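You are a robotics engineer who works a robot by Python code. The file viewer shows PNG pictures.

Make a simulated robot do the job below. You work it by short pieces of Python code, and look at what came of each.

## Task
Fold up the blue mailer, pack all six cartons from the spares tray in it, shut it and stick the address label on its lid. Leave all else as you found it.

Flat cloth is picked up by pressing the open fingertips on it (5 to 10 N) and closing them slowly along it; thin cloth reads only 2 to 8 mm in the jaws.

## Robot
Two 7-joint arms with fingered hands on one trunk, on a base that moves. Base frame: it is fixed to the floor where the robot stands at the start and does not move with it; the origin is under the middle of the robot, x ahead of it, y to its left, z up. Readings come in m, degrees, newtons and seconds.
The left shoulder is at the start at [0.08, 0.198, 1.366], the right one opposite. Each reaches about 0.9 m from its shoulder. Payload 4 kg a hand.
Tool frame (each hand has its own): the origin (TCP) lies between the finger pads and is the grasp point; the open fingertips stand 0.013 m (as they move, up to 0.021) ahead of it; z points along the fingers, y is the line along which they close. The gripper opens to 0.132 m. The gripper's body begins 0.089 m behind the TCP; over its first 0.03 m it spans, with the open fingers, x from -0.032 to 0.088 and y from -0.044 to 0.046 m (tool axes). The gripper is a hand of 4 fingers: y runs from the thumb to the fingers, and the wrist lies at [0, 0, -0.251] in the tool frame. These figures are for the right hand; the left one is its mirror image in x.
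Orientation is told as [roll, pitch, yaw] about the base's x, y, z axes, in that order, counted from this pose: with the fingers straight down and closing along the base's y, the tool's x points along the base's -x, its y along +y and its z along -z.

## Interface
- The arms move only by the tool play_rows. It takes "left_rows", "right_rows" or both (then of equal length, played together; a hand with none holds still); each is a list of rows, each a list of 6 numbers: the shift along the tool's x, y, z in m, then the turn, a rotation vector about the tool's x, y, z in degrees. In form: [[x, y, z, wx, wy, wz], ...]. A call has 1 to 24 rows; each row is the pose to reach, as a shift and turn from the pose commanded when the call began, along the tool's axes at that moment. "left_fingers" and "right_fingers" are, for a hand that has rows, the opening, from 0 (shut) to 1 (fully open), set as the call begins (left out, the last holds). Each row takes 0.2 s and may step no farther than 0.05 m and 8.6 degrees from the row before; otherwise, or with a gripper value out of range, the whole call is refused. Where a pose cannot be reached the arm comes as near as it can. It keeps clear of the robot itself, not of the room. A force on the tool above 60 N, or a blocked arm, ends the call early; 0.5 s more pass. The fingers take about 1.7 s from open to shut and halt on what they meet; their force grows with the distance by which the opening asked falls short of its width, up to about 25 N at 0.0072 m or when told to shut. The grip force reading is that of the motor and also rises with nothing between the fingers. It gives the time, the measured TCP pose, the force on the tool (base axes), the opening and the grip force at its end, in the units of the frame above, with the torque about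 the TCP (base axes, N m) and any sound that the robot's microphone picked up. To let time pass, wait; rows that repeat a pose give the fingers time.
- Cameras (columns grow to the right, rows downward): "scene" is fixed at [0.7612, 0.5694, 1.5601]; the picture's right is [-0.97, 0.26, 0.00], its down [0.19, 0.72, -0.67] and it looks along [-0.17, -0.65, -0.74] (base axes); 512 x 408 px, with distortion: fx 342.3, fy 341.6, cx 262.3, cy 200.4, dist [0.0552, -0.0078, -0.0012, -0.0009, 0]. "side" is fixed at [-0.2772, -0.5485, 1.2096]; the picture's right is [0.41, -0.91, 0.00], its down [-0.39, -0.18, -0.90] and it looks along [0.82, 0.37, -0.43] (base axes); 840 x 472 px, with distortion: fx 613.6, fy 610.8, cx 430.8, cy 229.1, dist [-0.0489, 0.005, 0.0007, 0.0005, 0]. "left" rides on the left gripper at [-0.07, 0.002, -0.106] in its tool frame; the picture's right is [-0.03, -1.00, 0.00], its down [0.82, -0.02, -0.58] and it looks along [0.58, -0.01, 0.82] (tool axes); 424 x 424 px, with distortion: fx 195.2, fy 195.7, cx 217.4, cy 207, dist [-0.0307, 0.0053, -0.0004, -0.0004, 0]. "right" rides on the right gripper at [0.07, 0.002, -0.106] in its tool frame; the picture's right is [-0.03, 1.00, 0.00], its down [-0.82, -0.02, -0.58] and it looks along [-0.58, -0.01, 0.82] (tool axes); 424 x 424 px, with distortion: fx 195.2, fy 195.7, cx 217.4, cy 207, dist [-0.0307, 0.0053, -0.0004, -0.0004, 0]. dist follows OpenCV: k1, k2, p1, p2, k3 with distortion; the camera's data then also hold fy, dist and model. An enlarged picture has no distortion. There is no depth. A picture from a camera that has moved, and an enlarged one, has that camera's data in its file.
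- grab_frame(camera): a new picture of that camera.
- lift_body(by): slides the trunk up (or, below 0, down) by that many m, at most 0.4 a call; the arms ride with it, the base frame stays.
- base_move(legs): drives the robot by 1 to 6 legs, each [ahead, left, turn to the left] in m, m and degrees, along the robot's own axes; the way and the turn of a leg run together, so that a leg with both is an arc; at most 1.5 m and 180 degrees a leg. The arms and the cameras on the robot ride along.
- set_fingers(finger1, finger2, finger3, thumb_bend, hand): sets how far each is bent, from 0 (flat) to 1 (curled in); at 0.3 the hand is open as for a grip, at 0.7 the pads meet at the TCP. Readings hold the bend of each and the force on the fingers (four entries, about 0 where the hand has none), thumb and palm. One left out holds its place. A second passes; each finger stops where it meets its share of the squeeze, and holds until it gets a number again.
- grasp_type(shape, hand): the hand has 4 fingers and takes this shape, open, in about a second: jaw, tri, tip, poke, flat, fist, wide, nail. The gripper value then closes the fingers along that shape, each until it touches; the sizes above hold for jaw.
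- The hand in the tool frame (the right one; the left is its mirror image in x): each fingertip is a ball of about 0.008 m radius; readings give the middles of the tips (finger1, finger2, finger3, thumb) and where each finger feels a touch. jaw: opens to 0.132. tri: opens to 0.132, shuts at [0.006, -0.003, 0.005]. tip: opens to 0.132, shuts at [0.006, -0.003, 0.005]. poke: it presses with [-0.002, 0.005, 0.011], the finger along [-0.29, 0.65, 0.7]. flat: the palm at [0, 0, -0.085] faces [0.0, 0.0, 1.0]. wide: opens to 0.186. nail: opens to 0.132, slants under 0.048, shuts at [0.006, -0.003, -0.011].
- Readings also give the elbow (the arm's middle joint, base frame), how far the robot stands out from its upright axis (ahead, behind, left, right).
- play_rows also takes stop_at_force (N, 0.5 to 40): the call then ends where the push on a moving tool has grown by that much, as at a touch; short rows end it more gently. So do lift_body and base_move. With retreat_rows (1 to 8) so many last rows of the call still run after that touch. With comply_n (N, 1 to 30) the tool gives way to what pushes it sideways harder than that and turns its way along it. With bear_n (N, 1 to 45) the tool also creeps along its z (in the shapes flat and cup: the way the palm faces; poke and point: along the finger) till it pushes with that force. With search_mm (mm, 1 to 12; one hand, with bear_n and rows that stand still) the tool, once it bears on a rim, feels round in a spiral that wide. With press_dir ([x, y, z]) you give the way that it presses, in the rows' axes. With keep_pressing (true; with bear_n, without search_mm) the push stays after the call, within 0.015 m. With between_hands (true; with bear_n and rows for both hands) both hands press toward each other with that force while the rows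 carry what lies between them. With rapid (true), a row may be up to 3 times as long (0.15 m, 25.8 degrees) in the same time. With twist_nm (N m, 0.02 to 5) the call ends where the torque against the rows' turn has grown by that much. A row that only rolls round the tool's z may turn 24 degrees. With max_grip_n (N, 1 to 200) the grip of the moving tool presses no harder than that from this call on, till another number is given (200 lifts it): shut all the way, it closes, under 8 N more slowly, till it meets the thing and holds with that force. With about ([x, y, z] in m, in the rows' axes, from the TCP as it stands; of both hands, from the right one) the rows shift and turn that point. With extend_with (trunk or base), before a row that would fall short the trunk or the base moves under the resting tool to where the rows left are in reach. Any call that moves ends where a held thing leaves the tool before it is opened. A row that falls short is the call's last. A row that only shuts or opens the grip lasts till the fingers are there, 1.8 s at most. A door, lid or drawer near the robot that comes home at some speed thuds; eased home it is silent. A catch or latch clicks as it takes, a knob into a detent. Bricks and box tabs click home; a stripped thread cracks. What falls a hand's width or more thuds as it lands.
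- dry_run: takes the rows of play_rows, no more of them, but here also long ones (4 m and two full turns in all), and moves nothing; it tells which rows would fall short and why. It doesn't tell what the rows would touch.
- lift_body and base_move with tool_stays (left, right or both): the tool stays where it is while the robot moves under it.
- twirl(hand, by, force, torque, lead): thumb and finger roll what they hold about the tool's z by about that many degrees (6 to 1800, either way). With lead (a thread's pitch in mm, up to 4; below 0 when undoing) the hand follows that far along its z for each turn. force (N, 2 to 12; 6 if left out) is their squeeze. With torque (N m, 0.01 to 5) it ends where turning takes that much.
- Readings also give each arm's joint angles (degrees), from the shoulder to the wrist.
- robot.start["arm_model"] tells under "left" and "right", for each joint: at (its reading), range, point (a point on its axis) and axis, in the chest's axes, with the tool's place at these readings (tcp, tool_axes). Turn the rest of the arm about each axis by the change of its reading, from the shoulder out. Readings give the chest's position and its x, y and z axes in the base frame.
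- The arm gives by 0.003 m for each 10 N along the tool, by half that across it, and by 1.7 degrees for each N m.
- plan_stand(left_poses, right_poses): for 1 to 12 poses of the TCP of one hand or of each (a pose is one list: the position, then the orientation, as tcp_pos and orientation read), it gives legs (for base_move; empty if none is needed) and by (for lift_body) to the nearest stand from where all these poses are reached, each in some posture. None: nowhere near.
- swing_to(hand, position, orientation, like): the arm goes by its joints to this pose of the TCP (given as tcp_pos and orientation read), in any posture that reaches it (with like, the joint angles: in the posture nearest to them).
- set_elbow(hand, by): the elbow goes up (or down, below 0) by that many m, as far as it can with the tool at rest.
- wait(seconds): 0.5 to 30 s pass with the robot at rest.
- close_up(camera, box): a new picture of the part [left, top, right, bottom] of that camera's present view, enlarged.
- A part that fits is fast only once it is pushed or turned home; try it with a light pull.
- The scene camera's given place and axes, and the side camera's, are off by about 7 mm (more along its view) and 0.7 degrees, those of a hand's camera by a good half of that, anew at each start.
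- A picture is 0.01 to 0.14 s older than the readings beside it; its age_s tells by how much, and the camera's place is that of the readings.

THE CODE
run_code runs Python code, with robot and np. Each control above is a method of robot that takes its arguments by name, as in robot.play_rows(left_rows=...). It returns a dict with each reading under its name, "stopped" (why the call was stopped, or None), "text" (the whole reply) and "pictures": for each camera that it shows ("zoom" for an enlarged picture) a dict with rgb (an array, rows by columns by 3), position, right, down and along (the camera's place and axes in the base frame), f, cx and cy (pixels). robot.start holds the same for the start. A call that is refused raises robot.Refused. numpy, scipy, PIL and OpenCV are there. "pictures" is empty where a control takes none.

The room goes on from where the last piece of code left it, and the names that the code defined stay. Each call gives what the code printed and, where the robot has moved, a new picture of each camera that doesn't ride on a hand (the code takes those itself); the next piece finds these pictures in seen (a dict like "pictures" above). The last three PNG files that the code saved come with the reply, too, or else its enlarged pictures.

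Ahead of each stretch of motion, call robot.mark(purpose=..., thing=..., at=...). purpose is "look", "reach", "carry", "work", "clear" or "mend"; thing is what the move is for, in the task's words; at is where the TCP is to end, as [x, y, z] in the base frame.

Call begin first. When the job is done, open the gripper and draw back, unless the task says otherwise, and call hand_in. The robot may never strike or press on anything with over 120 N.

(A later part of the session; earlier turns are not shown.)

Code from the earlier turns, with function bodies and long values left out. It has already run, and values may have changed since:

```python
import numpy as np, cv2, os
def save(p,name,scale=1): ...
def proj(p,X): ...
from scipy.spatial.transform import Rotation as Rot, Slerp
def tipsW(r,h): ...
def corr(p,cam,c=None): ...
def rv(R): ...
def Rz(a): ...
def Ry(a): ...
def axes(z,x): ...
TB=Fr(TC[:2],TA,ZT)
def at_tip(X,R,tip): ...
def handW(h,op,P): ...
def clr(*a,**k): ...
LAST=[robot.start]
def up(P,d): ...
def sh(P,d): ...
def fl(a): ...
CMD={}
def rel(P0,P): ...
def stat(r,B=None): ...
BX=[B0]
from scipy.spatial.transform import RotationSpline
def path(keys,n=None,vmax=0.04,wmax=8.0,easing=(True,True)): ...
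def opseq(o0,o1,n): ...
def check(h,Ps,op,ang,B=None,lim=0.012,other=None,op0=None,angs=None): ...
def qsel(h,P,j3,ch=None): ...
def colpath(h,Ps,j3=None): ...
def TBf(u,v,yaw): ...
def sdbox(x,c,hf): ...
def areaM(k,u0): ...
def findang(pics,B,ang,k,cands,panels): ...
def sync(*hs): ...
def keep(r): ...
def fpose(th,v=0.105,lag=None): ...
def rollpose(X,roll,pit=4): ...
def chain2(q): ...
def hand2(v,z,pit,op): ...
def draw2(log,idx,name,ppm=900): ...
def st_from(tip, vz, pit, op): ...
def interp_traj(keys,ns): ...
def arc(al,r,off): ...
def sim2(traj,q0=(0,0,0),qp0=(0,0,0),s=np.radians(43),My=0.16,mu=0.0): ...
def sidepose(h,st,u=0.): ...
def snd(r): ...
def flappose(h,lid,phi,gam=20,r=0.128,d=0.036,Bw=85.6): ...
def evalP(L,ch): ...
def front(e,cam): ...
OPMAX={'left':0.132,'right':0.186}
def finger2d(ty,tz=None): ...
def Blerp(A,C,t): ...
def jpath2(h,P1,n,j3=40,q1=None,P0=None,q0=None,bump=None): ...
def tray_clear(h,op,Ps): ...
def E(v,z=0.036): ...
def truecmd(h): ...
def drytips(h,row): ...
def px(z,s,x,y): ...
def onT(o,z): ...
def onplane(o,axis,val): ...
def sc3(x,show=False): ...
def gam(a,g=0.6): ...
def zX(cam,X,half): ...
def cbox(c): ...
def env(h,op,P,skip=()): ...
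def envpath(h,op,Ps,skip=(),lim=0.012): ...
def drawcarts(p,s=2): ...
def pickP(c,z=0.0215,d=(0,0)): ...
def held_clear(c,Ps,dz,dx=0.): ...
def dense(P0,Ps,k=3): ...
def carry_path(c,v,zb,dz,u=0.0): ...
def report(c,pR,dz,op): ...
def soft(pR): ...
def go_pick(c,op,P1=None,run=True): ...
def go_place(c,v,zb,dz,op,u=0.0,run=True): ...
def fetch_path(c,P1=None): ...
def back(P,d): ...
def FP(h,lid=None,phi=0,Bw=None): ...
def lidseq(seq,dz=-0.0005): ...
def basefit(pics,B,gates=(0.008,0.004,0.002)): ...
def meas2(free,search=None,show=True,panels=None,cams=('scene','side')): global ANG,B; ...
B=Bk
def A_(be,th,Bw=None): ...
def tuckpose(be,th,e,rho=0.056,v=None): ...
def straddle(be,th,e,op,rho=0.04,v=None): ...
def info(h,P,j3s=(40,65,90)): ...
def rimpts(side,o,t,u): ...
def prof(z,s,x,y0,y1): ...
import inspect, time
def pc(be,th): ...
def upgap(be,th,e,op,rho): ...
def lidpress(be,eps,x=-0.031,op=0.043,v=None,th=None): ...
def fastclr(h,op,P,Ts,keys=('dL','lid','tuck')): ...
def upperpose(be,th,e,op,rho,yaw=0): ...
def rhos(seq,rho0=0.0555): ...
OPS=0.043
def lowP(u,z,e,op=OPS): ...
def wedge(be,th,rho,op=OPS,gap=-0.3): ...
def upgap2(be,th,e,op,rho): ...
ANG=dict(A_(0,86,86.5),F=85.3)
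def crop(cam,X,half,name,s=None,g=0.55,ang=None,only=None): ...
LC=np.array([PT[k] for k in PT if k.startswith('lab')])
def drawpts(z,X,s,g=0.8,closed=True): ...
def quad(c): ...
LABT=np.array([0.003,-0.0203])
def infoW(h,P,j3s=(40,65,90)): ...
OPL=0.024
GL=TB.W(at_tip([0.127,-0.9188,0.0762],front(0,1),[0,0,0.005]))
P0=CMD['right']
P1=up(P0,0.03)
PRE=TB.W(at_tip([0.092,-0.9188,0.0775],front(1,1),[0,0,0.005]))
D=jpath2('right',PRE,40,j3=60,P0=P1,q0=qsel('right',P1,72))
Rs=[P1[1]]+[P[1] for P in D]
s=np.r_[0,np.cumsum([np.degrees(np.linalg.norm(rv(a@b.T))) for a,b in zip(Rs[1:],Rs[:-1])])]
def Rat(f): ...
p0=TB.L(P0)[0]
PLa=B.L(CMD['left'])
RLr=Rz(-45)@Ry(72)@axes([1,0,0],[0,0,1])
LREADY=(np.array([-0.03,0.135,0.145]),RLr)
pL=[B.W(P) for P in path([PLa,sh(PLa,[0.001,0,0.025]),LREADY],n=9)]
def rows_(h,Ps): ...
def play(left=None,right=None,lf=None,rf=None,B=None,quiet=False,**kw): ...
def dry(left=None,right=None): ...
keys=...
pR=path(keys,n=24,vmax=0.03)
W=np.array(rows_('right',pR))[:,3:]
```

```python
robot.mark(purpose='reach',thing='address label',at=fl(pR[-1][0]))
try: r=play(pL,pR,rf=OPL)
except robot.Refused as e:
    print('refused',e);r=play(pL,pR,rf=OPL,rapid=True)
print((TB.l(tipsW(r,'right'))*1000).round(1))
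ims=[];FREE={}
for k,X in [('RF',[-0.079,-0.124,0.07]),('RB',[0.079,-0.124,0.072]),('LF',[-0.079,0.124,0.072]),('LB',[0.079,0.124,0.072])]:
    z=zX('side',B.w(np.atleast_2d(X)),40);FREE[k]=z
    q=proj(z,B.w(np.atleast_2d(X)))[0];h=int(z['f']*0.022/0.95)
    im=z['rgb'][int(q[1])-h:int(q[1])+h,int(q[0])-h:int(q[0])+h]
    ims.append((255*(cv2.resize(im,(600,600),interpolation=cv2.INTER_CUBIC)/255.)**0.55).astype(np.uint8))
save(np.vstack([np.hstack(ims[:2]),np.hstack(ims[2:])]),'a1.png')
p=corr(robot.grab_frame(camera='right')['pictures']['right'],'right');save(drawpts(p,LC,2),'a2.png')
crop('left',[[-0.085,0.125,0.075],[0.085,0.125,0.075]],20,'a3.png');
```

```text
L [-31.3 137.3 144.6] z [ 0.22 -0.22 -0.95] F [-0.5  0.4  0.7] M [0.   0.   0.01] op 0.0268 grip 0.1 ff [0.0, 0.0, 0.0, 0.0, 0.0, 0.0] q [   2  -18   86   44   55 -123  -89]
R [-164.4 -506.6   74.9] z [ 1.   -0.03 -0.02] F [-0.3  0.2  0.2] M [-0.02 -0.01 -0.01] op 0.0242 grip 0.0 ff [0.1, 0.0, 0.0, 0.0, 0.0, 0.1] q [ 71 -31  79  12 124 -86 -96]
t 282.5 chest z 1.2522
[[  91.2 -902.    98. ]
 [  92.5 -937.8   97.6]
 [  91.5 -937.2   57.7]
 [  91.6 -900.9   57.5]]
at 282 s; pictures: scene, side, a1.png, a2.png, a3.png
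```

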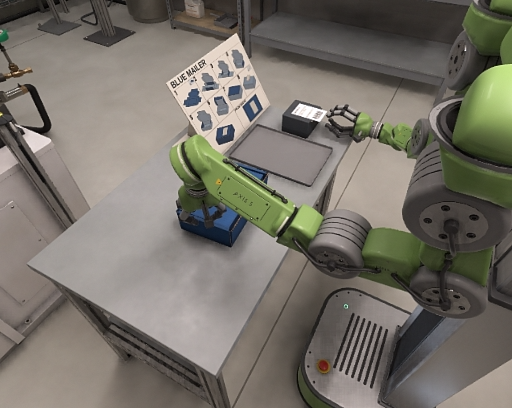

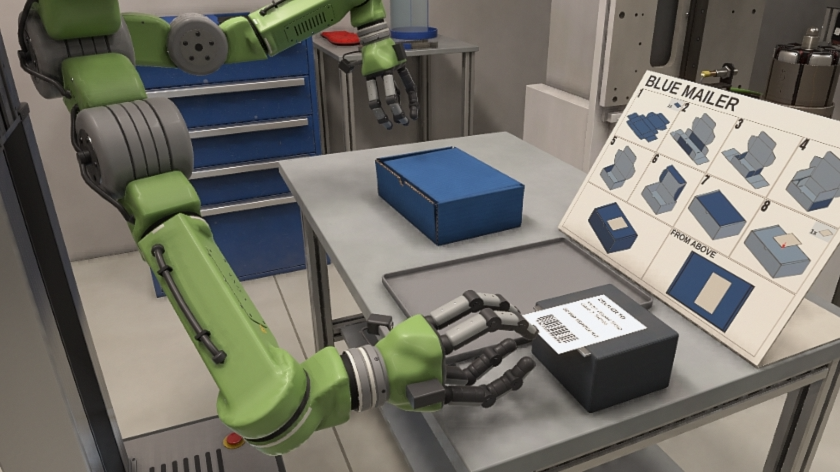

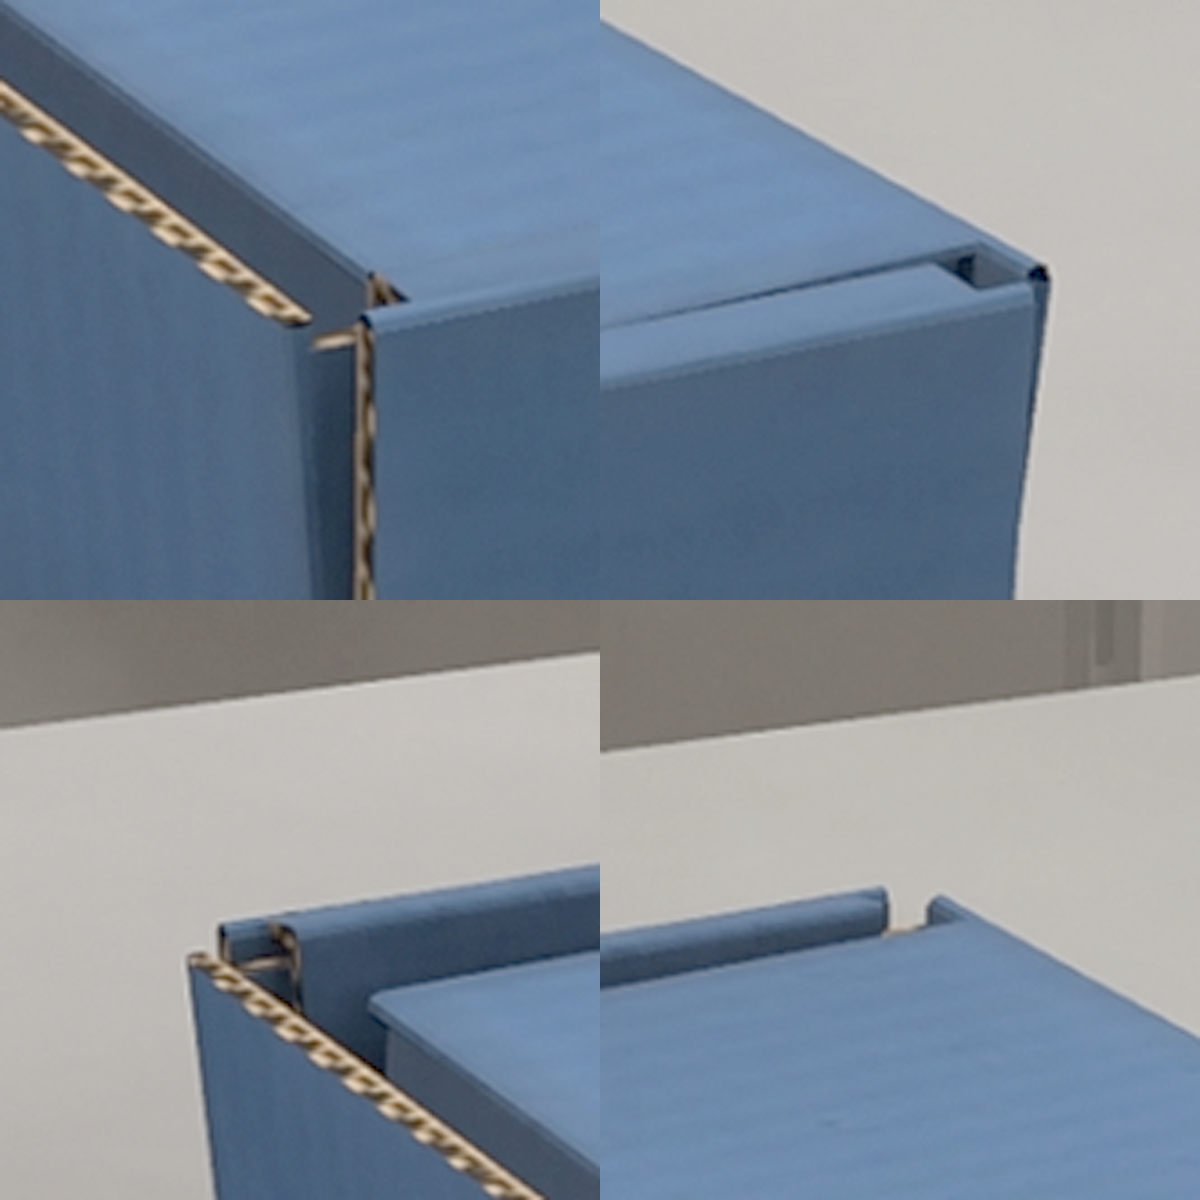

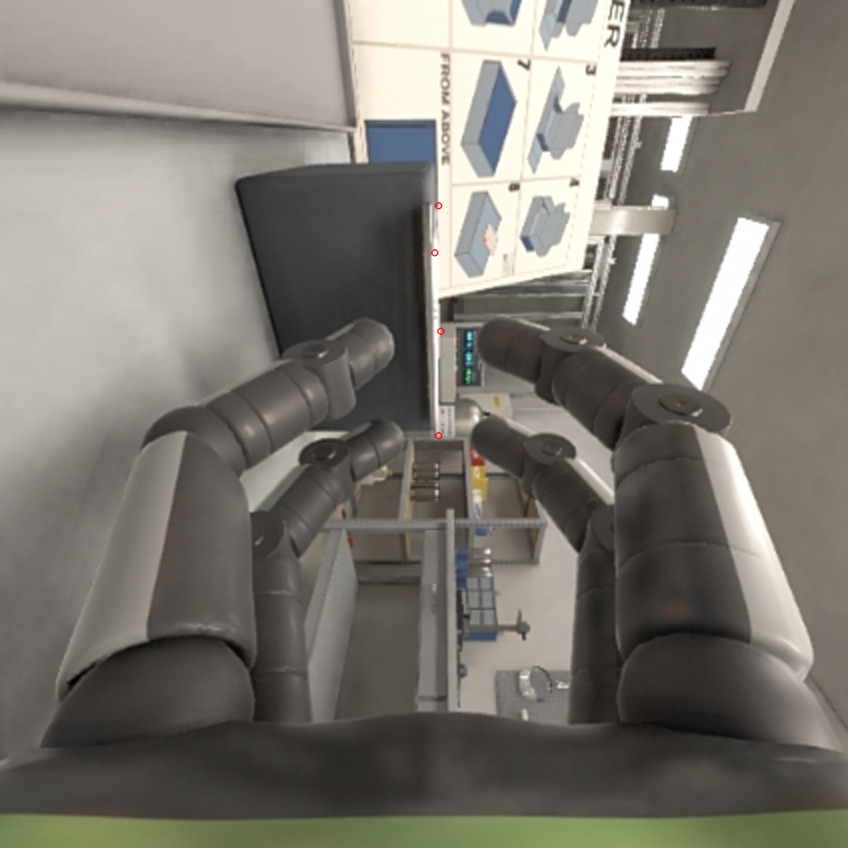

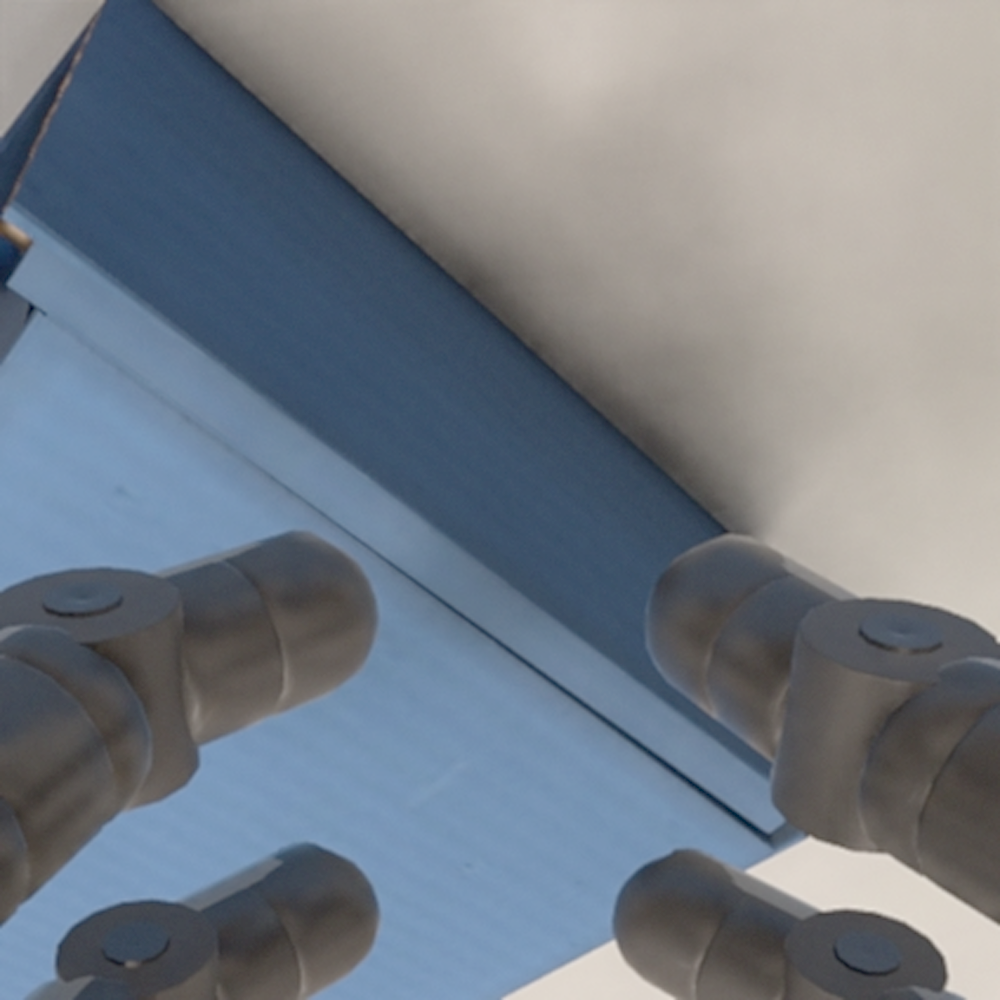

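```python
pR=path([CMD['right'],GL],n=4)
robot.mark(purpose='reach',thing='address label',at=fl(GL[0]))
r=play(None,pR,rf=0.016)
print((TB.l(tipsW(r,'right'))*1000).round(1))
r=play(None,[CMD['right']],rf=0,max_grip_n=10)
print((TB.l(tipsW(r,'right'))*1000).round(1),r['right_touch'])
ZS=zX('side',LC,22);save(drawpts(ZS,LC,1.5),'a1.png')
ZC=zX('scene',LC,22);save(drawpts(ZC,LC,2),'a2.png')
p=corr(robot.grab_frame(camera='right')['pictures']['right'],'right');save(drawpts(p,LC,2),'a3.png')
```

```text
L [-31.7 137.1 145. ] z [ 0.22 -0.22 -0.95] F [0.2 0.5 0.5] M [-0.01  0.03  0.02] op 0.0268 grip 0.1 ff [0.1, 0.0, 0.0, 0.1, 0.0, 0.0] q [   2  -18   86   44   55 -123  -89]
R [-128.7 -506.1   72.4] z [ 1.   -0.02 -0.  ] F [-0.   0.4 -1. ] M [ 0.04  0.02 -0.01] op 0.0162 grip 0.0 ff [0.0, 0.0, 0.1, 0.0, 0.0, 0.0] q [ 65 -26  74  12 126 -81 -99]
t 283.7 chest z 1.2522
[[ 127.5 -899.4   91.3]
 [ 127.7 -936.8   89.1]
 [ 127.5 -935.1   60.2]
 [ 127.2 -899.8   59.3]]
L [-31.6 137.3 144.9] z [ 0.22 -0.22 -0.95] F [-0.2 -0.5 -0.1] M [0.01 0.01 0.02] op 0.0268 grip 0.0 ff [0.0, 0.0, 0.1, 0.1, 0.0, 0.1] q [   2  -18   86   44   55 -123  -89]
R [-128.6 -506.6   72.9] z [ 1.   -0.02 -0.  ] F [2.  0.9 1.9] M [-0.02 -0.03  0.  ] op 0.0 grip 10.4 ff [6.9, 8.4, 7.6, 0.0, 6.0, 0.0] q [ 65 -26  75  12 126 -81 -99]
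t 285.0 chest z 1.2523
[[ 128.  -900.6   81.9]
 [ 128.5 -936.1   81.5]
 [ 127.8 -936.8   69.6]
 [ 127.8 -900.4   70.4]] [[0.0183, 0.0001, 0.005], [-0.0184, 0.0011, 0.0051], [-0.0182, 0.0004, 0.0052], [0.0187, -0.0006, 0.0038]]
at 285 s; pictures: scene, side, a1.png, a2.png, a3.png
```

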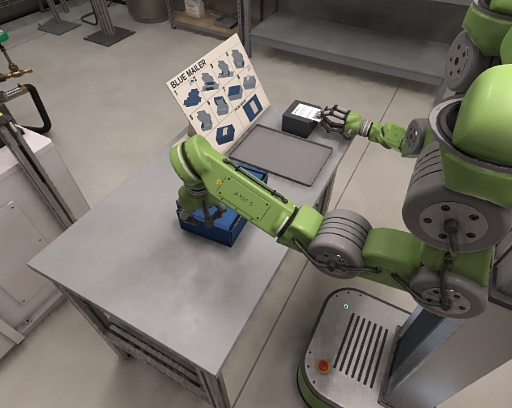

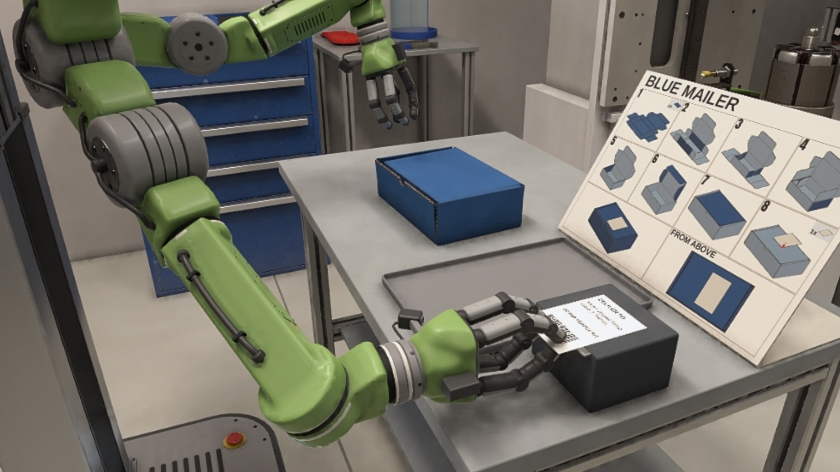

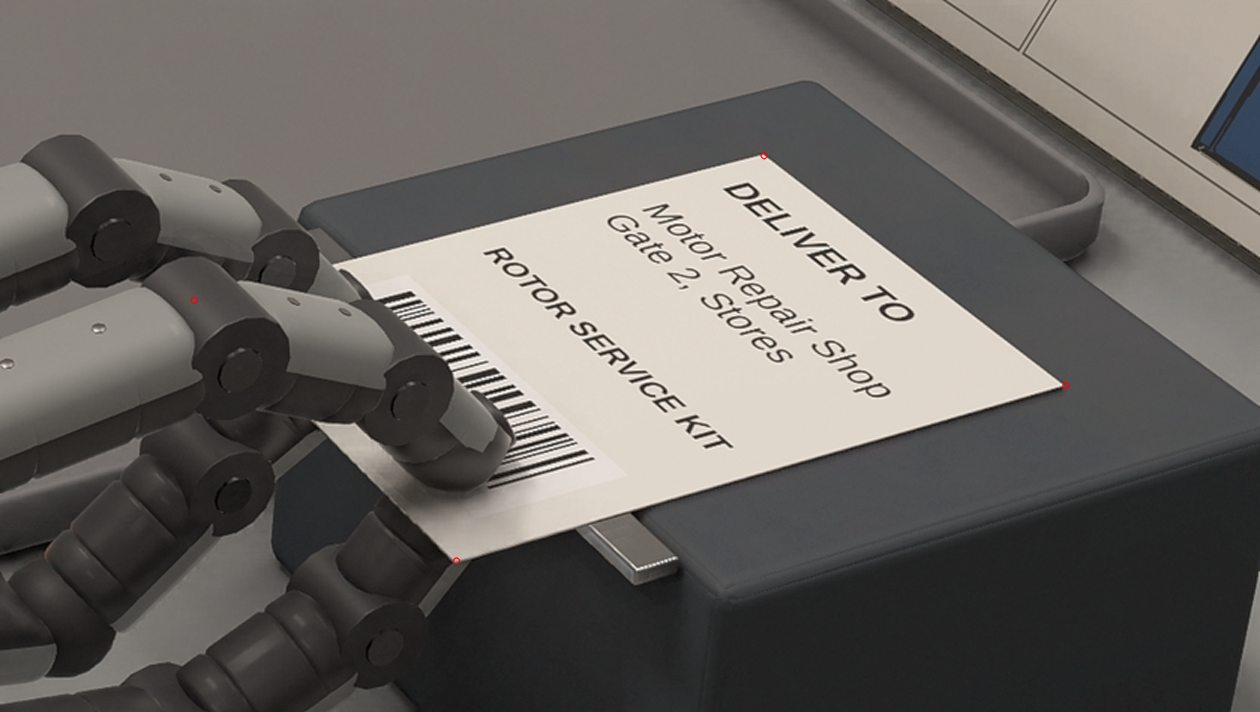

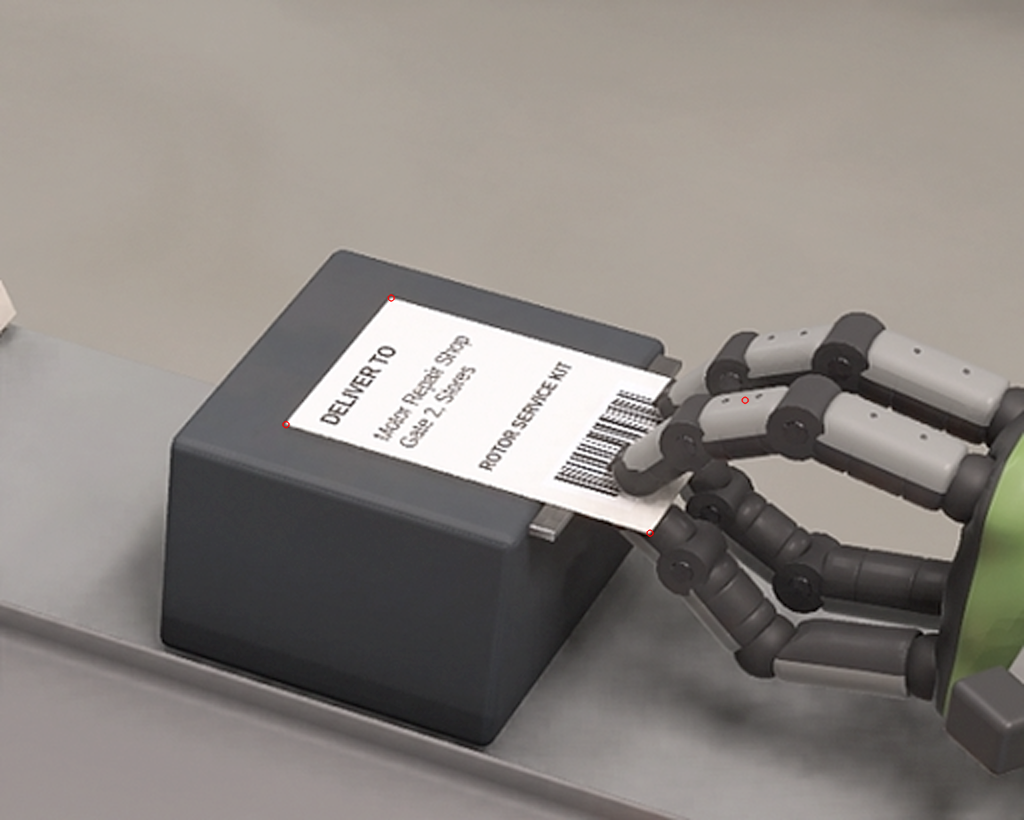

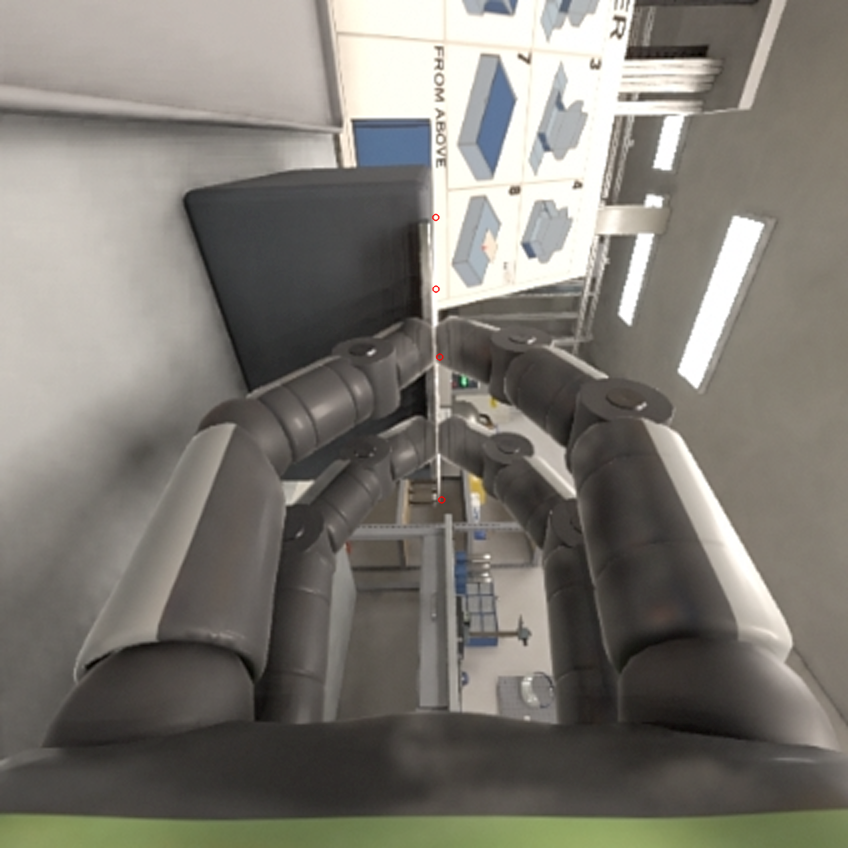

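```python
P0=CMD['right'];LAB0=(np.array([rel_ for rel_ in (LC-P0[0])@P0[1]]));print((LAB0*1000).round(1))
pR=[sh(P0,TB.R@np.array([-0.15*d,0,d])) for d in (0.004,0.009,0.015,0.022)]
robot.mark(purpose='carry',thing='address label',at=fl(pR[-1][0]))
r=play(None,pR,stop_at_force=7)
def labW(P=None): P=P or CMD['right'];return P[0]+LAB0@P[1].T
X=np.vstack([LC,labW()])
ZS=zX('side',X,22);save(drawpts(ZS,labW(),1.5),'a1.png')
ZC=zX('scene',X,22);save(drawpts(ZC,labW(),2),'a2.png')
p=corr(robot.grab_frame(camera='right')['pictures']['right'],'right');save(drawpts(p,labW(),2),'a3.png')
```

```text
[[ 37.9   0.2 109.4]
 [-38.3   0.4 109.4]
 [ 37.9   0.2  -4.7]
 [-38.1   0.1  -4.7]]
L [-31.7 137.3 145. ] z [ 0.22 -0.22 -0.95] F [ 0.4 -0.6 -0.6] M [0.   0.01 0.  ] op 0.0268 grip 0.0 ff [0.0, 0.0, 0.0, 0.0, 0.0, 0.1] q [   2  -18   86   44   55 -123  -89]
R [-133.8 -507.1   94.3] z [ 1.   -0.03 -0.  ] F [0.3 0.5 0.1] M [ 0.03 -0.03  0.01] op 0.0 grip 10.3 ff [8.2, 9.4, 9.5, 0.0, 7.9, 0.1] q [ 65 -31  80  15 124 -80 -95]
t 286.4 chest z 1.2522
at 286 s; pictures: scene, side, a1.png, a2.png, a3.png
```

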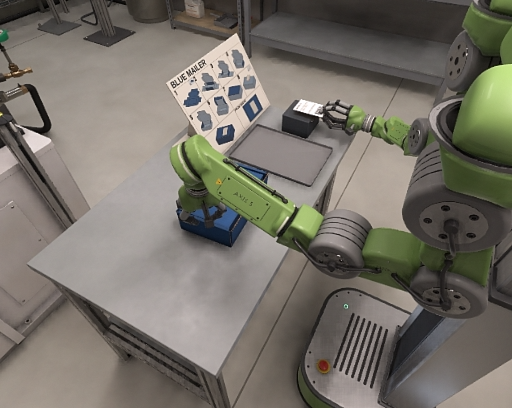

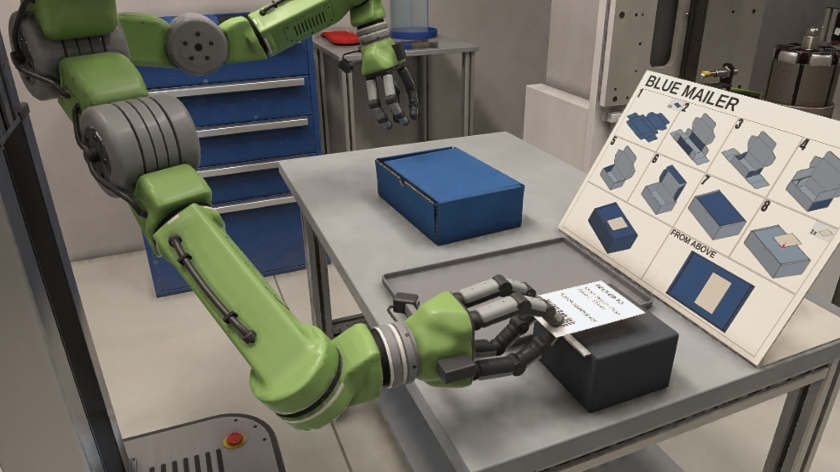

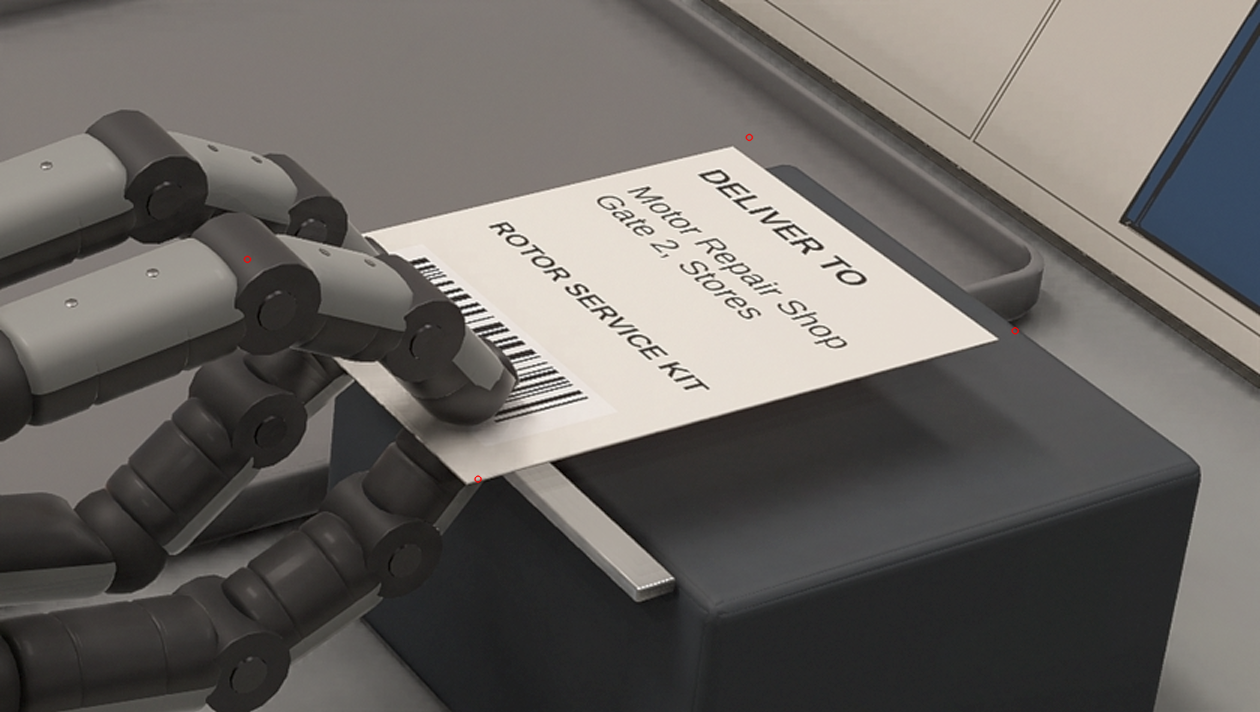

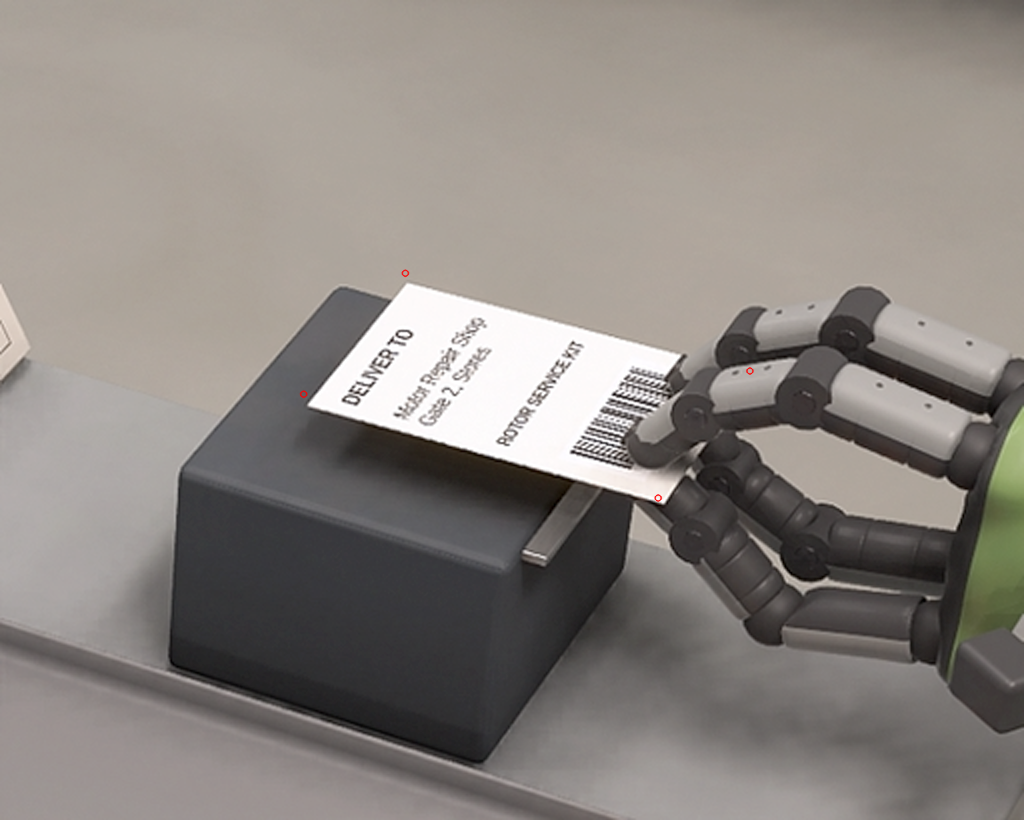

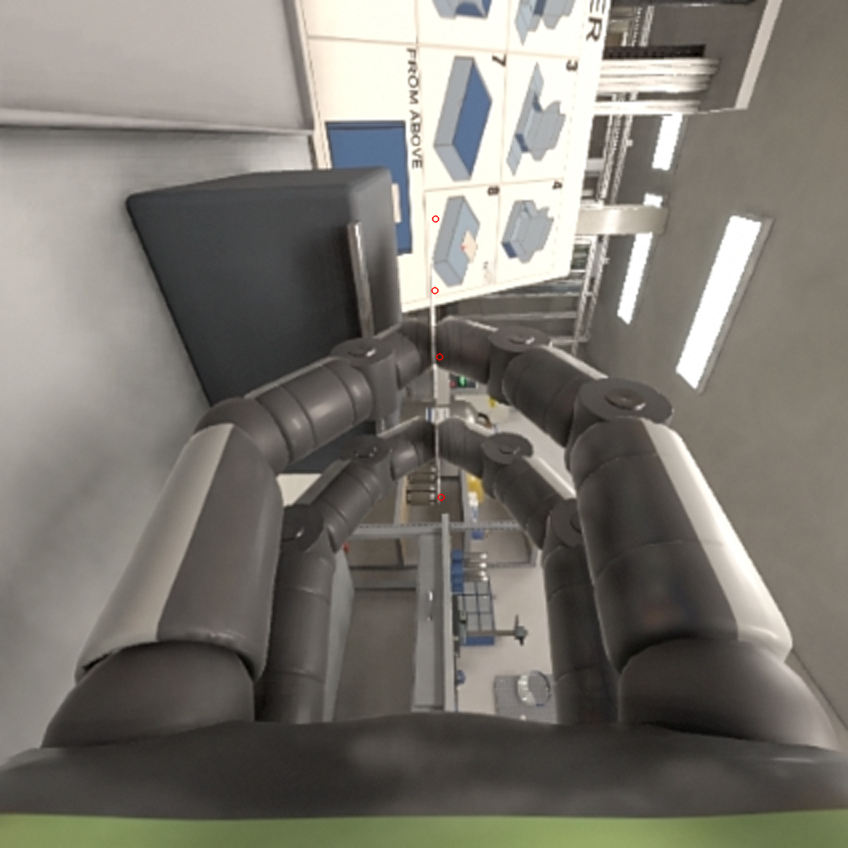

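```python
ANG=dict(A_(-0.7,86,86.5),F=85.3,sL=88,iL=93,sR=88,iR=93)
BX[0]=B=TBf(0.241,-0.411,3.2) if 0 else B
zs=meas2([],None)
zs=meas2([],None)
```

```text
base [ 236.3 -417.9] yaw 3.93 n [33, 50] med 0.15
base [ 236.4 -417.9] yaw 3.92 n [33, 50] med 0.09
at 286 s; pictures: a1.png, a2.png
```

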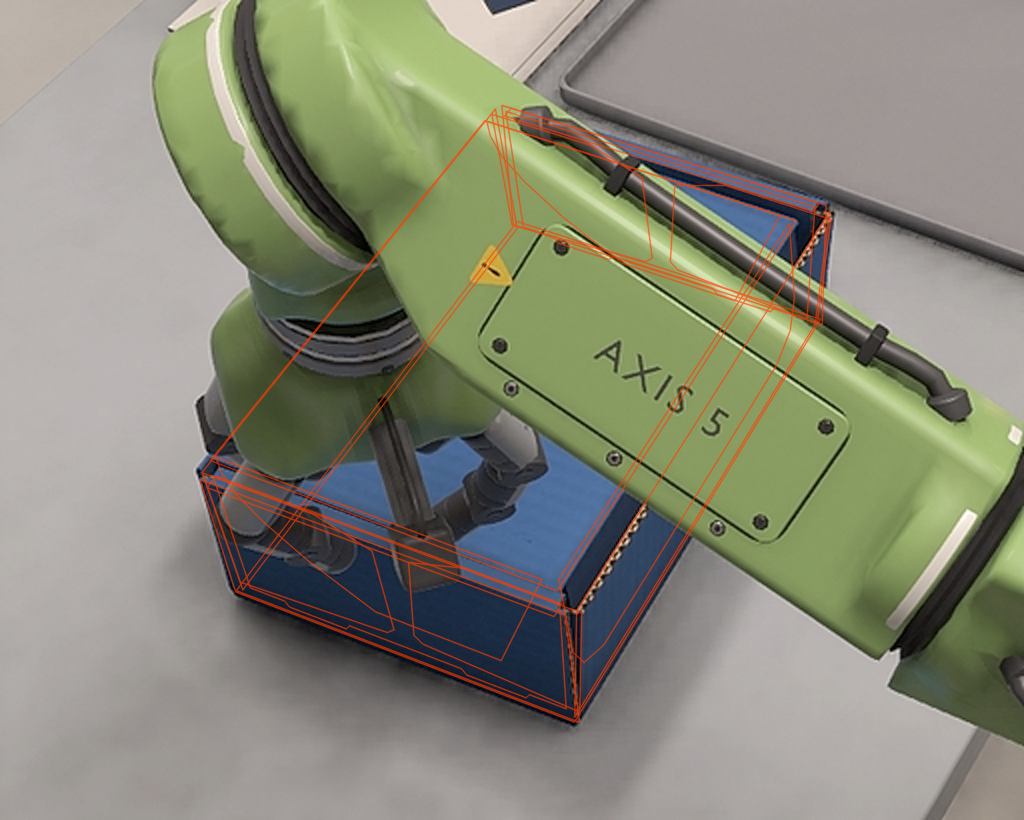

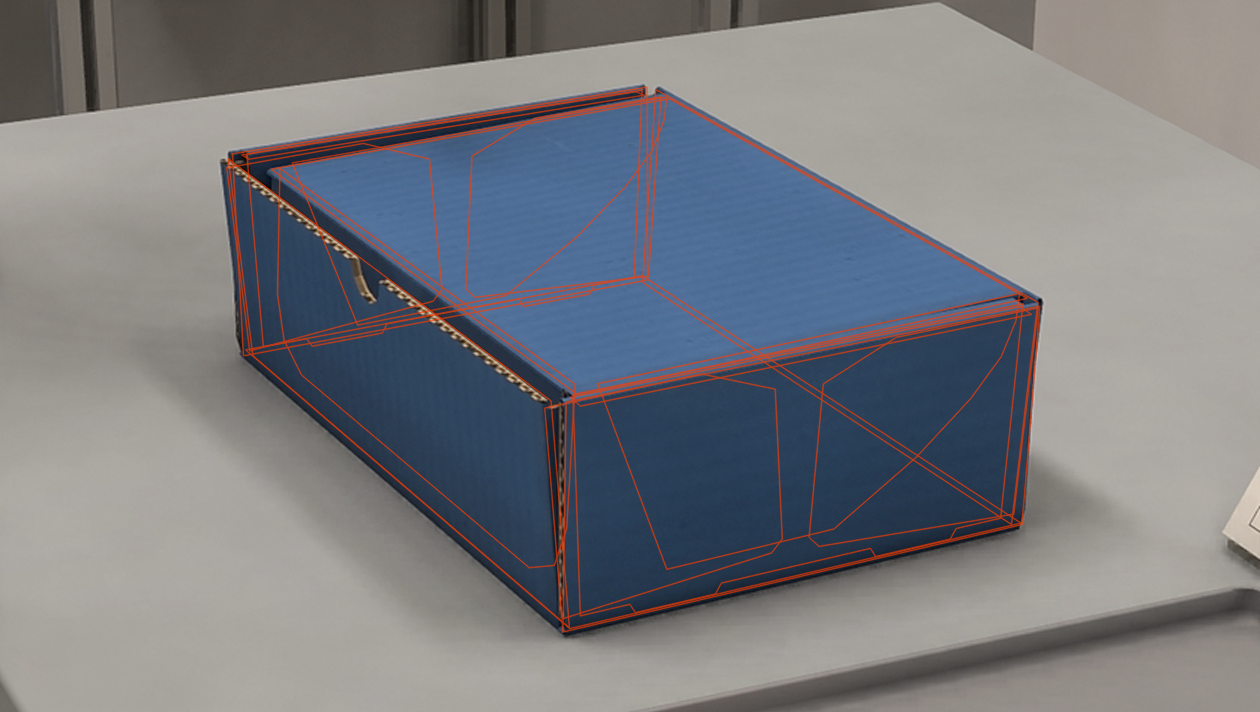

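```python
FAR=np.array([0,-0.003,0.1085]);EL=24
LAY=at_tip([LABT[0]+0.057,LABT[1],0.0752],front(EL,1),FAR)
HOV=up(LAY,0.012)
print(infoW('right',B.W(LAY)),clr('right',0.0,LAY,ANG,B,0.03),clr('right',0.014,LAY,ANG,B,0.03))
RLp=Rz(-45)@Ry(75)@axes([1,0,0],[0,0,1]);TIPF=[-0.018,0.0215,0.005]
LP=at_tip([0.049,LABT[1],0.0752+0.009],RLp,TIPF);print(LP[0],infoW('left',B.W(LP)))
P0=CMD['right']
def TP(u,v,z,e,yaw=0): return TB.W((np.array([u,v,z]),Rz(yaw)@front(e,1)))
keys=[P0,TP(0.135,-0.895,0.122,2,1),TP(0.19,-0.79,0.148,10,3),TP(0.21,-0.66,0.15,18,4),TP(0.20,-0.53,0.142,23,4),B.W(HOV)]
pR=path(keys,n=18,vmax=0.035)
PL0=B.L(CMD['left'])
pL=[B.W(P) for P in path([PL0,up(LP,0.04)],n=16)]
check('right',pR,0.0,ANG,other=(0.027,pL));print(envpath('right',0.0,pR,lim=0.03,skip=()));print(colpath('right',pR,60),colpath('right',pR,85))
print([qsel('right',P,75).round().astype(int).tolist() for P in pR[::2]])
check('left',pL,0.027,ANG);print(colpath('left',pL,80))
G=np.array([[x,-0.003*(z+0.005)/0.114,z] for x in np.linspace(-.038,.038,5) for z in np.linspace(-0.005,0.109,8)])
for i,P in enumerate(pR):
    X=P[0]+G@P[1].T;x=TB.l(X);S,r_,N=handW('left',0.027,pL[min(i,len(pL)-1)])
    y=(x-[0.382,-0.78,0])@Ry(29.5)
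    print(i,(TB.L(P)[0]*1000).round(),'low',round(x[:,2].min()*1000),'card',round(sdbox(y,[0,0,0.152],[0.002,0.212,0.152]).min()*1000),'left',round((np.linalg.norm(X[:,None]-S,axis=-1)-r_).min()*1000))
dry(pL,pR)
```

```text
(38, [-36, -21, 26, 102, -22, -60, 56], [141, 145, 152], [-36, -39, 59, 78, -29, -52, 61]) {'F': (18.9, 'f+1-1.1'), 'lid': (18.3, 'f+1-1.1'), 'tuck': (20.5, 'f+1-1.1')} {'F': (14.4, 'f+1-1.1'), 'lid': (12.5, 'f+1-1.1'), 'tuck': (15.2, 'f+1-1.1')}
[ 0.0756 -0.0165  0.0937] (39, [-16, 29, 33, 42, 42, -110, -79], [227, 228, 228], [-16, 28, 60, 3, 34, -92, -88])
right 18 rows; step [0.032 2.241] margin 33 (9, array([ 12., -27.,  20., 113.,  37., -45., -14.])) 
   clear {} 
   arms (39, 'f-1+1.0', 'f-1+1.2', 17)
{'printer': (np.float64(20.7), 0), 'label': (np.float64(-5.0), 0)}
[111, 105, 93, 82, 70, 59, 47, 40, 39, 47, 60, 76, 93, 110, 124, 135, 141, 144] [107, 97, 83, 69, 54, 41, 28, 16, 19, 35, 55, 75, 95, 113, 129, 142, 148, 151]
[[64, -34, 75, 28, 121, -78, -90], [56, -42, 75, 45, 112, -68, -83], [45, -49, 75, 57, 99, -56, -76], [33, -53, 75, 67, 83, -43, -65], [19, -57, 75, 73, 61, -33, -48], [5, -60, 75, 77, 28, -27, -15], [-11, -60, 75, 78, -6, -30, 22], [-25, -55, 75, 75, -25, -40, 49], [-34, -49, 75, 69, -32, -48, 62]]
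left 16 rows; step [0.013 0.271] margin 27 (0, array([   1.,  -10.,   68.,   61.,   62., -134.,  -80.])) 
   clear {} 
   arms (999,)
[125, 129, 135, 140, 146, 152, 159, 166, 174, 183, 193, 203, 211, 221, 226, 229]
0 [ 124. -911.  107.] low 103 card 178 left 550
1 [ 135. -896.  122.] low 115 card 175 left 524
2 [ 150. -870.  132.] low 122 card 164 left 486
3 [ 165. -844.  140.] low 126 card 153 left 448
4 [ 179. -816.  146.] low 127 card 142 left 408
5 [ 191. -786.  148.] low 126 card 131 left 368
6 [ 200. -756.  149.] low 123 card 123 left 326
7 [ 205. -725.  150.] low 120 card 118 left 284
8 [ 208. -693.  150.] low 117 card 114 left 241
9 [ 210. -661.  150.] low 114 card 112 left 198
10 [ 209. -630.  149.] low 110 card 112 left 156
11 [ 206. -598.  147.] low 105 card 113 left 116
12 [ 203. -567.  145.] low 101 card 115 left 78
13 [ 200. -535.  142.] low 97 card 116 left 50
14 [ 199. -503.  140.] low 94 card 120 left 29
15 [ 199. -472.  139.] low 92 card 132 left 21
16 [ 200. -452.  138.] low 91 card 142 left 22
17 [ 200. -441.  137.] low 90 card 148 left 21
DRY: every row is in reach
at 286 s; pictures: scene, side
```

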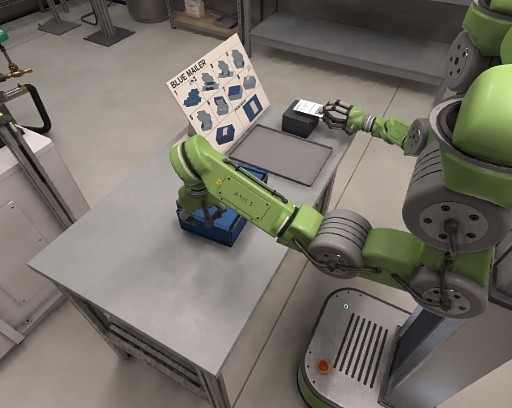

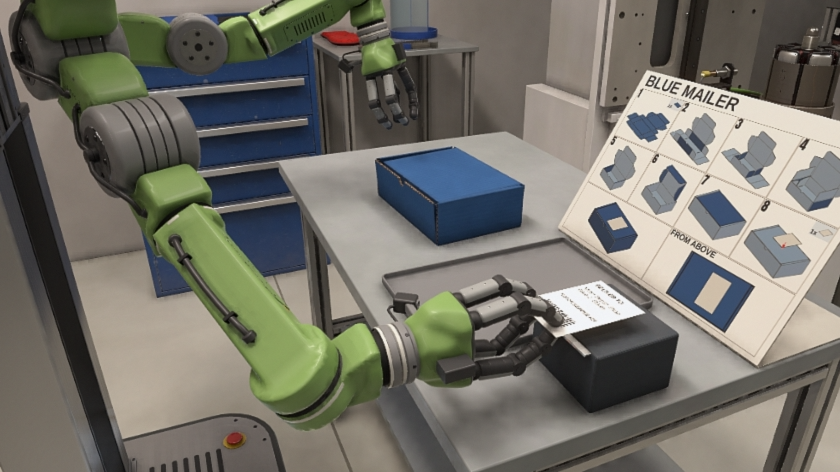

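```python
PA=TB.L(CMD['right']);PE=TB.L(B.W(HOV));yE=B.ang-TB.ang
def arcpath(du,dz,de,dy,sk=0.0,n=20,ts=None):
    ts=np.linspace(0,1,13) if ts is None else ts;K=[]
    for t in ts:
        w=np.sin(np.pi*t**(1+sk))
        p=PA[0]+(PE[0]-PA[0])*t+np.array([du*w,0,dz*np.sin(np.pi*t**0.8)])
        K.append(TB.W((p,Rz(yE*t+dy*w)@front(EL*t+de*w,1))))
    return K
def labclear(P):
    x=TB.l(P[0]+G@P[1].T);y=(x-[0.382,-0.78,0])@Ry(29.5);b=B.l(P[0]+G@P[1].T)
    return sdbox(y,[0,0,0.152],[0.002,0.212,0.152]).min(),min(sdbox(b,[0,0,0.037],[0.09,0.13,0.039]).min(),sdbox(x,[0.203,-0.918,0.038],[0.055,0.06,0.038]).min(),x[:,2].min()-0.014)
out=[];t0=time.time()
for du in (0.08,0.11,0.14):
  for dz in (0.03,0.06):
    for de in (0,15):
      for dy in (0,15,30):
        for sk in (-0.15,):
            K=arcpath(du,dz,de,dy,sk);c=np.array([labclear(P) for P in K[1:-1]]).min(0)
            out.append((du,dz,de,dy,sk,min(colpath('right',K[2:10],85)),int(c[0]*1000),int(c[1]*1000)))
print(time.time()-t0)
for o in out:
    if o[5]>60: print(o)
```

```text
0.3426322937011719
(0.14, 0.03, 0, 30, -0.15, 63, 35, 17)
(0.14, 0.03, 15, 15, -0.15, 68, 29, 11)
(0.14, 0.03, 15, 30, -0.15, 69, 30, 11)
(0.14, 0.06, 0, 30, -0.15, 61, 49, 23)
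(0.14, 0.06, 15, 15, -0.15, 68, 43, 18)
(0.14, 0.06, 15, 30, -0.15, 69, 44, 18)
at 286 s; pictures: none, as the robot has not moved
```

```python
def arcpath(du,dz,de,dy,sk=0.0,sky=0.0,ts=None):
    ts=np.linspace(0,1,15) if ts is None else ts;K=[]
    for t in ts:
        w=np.sin(np.pi*t**(1+sk));wy=np.sin(np.pi*t**(1+sky))
        p=PA[0]+(PE[0]-PA[0])*t+np.array([du*w,0,dz*np.sin(np.pi*t**0.8)])
        K.append(TB.W((p,Rz(yE*t+dy*wy)@front(EL*t+de*w,1))))
    return K
out=[];t0=time.time()
for du in (0.06,0.09,0.12):
  for dz in (0.05,0.08):
    for de in (0,12,25):
      for dy in (30,42,55):
        for sk in (-0.15,0.15):
          for sky in (0,0.4,0.8):
            K=arcpath(du,dz,de,dy,sk,sky);c=np.array([labclear(P) for P in K[1:-1]]).min(0)
            rot=sum(np.degrees(np.linalg.norm(rv(a[1]@b[1].T))) for a,b in zip(K[1:],K[:-1]))
            if c[0]>0.04 and c[1]>0.014: out.append((du,dz,de,dy,sk,sky,min(colpath('right',K[2:-1],85)),int(c[0]*1000),int(c[1]*1000),int(rot)))
print(time.time()-t0,len(out))
for o in sorted(out,key=lambda o:-o[6])[:25]: print(o)
```

```text
4.147156715393066 270
(0.12, 0.08, 25, 30, 0.15, 0, 82, 60, 14, 83)
(0.12, 0.08, 25, 55, 0.15, 0, 81, 69, 14, 125)
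(0.12, 0.08, 25, 42, 0.15, 0, 80, 63, 14, 102)
(0.12, 0.08, 25, 55, 0.15, 0.4, 77, 73, 14, 125)
(0.12, 0.08, 25, 42, 0.15, 0.4, 76, 65, 14, 102)
(0.09, 0.08, 25, 42, 0.15, 0.4, 74, 89, 14, 102)
(0.09, 0.08, 25, 55, 0.15, 0, 74, 93, 14, 125)
(0.09, 0.08, 25, 55, 0.15, 0.4, 73, 97, 14, 125)
(0.12, 0.05, 12, 55, 0.15, 0, 73, 60, 14, 116)
(0.12, 0.08, 12, 55, 0.15, 0, 73, 72, 20, 116)
(0.09, 0.08, 25, 30, 0.15, 0, 72, 84, 14, 83)
(0.09, 0.08, 25, 42, 0.15, 0, 72, 86, 14, 102)
(0.12, 0.05, 12, 42, 0.15, 0.4, 72, 54, 14, 92)
(0.12, 0.05, 12, 55, 0.15, 0.8, 72, 61, 14, 118)
(0.12, 0.08, 12, 42, 0.15, 0.4, 72, 66, 20, 92)
(0.12, 0.05, 12, 55, 0.15, 0.4, 71, 65, 14, 117)
(0.12, 0.08, 12, 55, 0.15, 0.4, 71, 77, 20, 117)
(0.12, 0.08, 25, 30, -0.15, 0.4, 71, 70, 17, 83)
(0.12, 0.08, 25, 55, -0.15, 0, 71, 82, 17, 122)
(0.12, 0.08, 25, 55, -0.15, 0.4, 71, 80, 17, 126)
(0.06, 0.08, 25, 55, 0.15, 0.4, 70, 122, 14, 125)
(0.12, 0.05, 12, 42, 0.15, 0, 70, 52, 14, 92)
(0.12, 0.08, 12, 42, 0.15, 0, 70, 64, 20, 92)
(0.12, 0.08, 25, 30, -0.15, 0, 70, 70, 17, 79)
(0.12, 0.08, 25, 42, -0.15, 0, 70, 74, 17, 99)
at 286 s; pictures: none, as the robot has not moved
```

```python
out=[]
for du in (0.12,0.135,0.15):
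  for dz in (0.09,0.11,0.13):
    for de in (20,28,36):
      for dy in (10,20,30):
        for sk in (0.0,0.1,0.2):
            K=arcpath(du,dz,de,dy,sk,0);c=np.array([labclear(P) for P in K[1:-1]]).min(0)
            if c[0]>0.042 and c[1]>0.018:
                L=sum(np.linalg.norm(a[0]-b[0]) for a,b in zip(K[1:],K[:-1]))
                out.append((du,dz,de,dy,sk,min(colpath('right',K[2:-1],85)),int(c[0]*1000),int(c[1]*1000),round(L,2)))
for o in sorted(out,key=lambda o:-o[5])[:12]: print(o)
print()
for o in sorted([o for o in out if o[5]>=88],key=lambda o:o[8])[:8]: print(o)
```

```text
(0.15, 0.11, 28, 30, 0.1, 87, 50, 19, np.float64(0.63))
(0.15, 0.13, 28, 30, 0.0, 87, 62, 24, np.float64(0.65))
(0.15, 0.13, 28, 30, 0.1, 87, 58, 23, np.float64(0.65))
(0.15, 0.13, 36, 30, 0.0, 87, 65, 21, np.float64(0.65))
(0.12, 0.13, 36, 30, 0.0, 86, 88, 21, np.float64(0.62))
(0.135, 0.13, 28, 30, 0.1, 86, 70, 23, np.float64(0.63))
(0.135, 0.13, 36, 30, 0.0, 86, 77, 21, np.float64(0.63))
(0.135, 0.13, 36, 30, 0.1, 86, 73, 19, np.float64(0.63))
(0.15, 0.11, 28, 30, 0.0, 86, 54, 20, np.float64(0.63))
(0.15, 0.13, 36, 30, 0.1, 86, 61, 19, np.float64(0.65))
(0.15, 0.13, 36, 30, 0.2, 86, 58, 18, np.float64(0.65))
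(0.12, 0.13, 36, 30, 0.1, 85, 84, 19, np.float64(0.62))
at 286 s; pictures: none, as the robot has not moved
```

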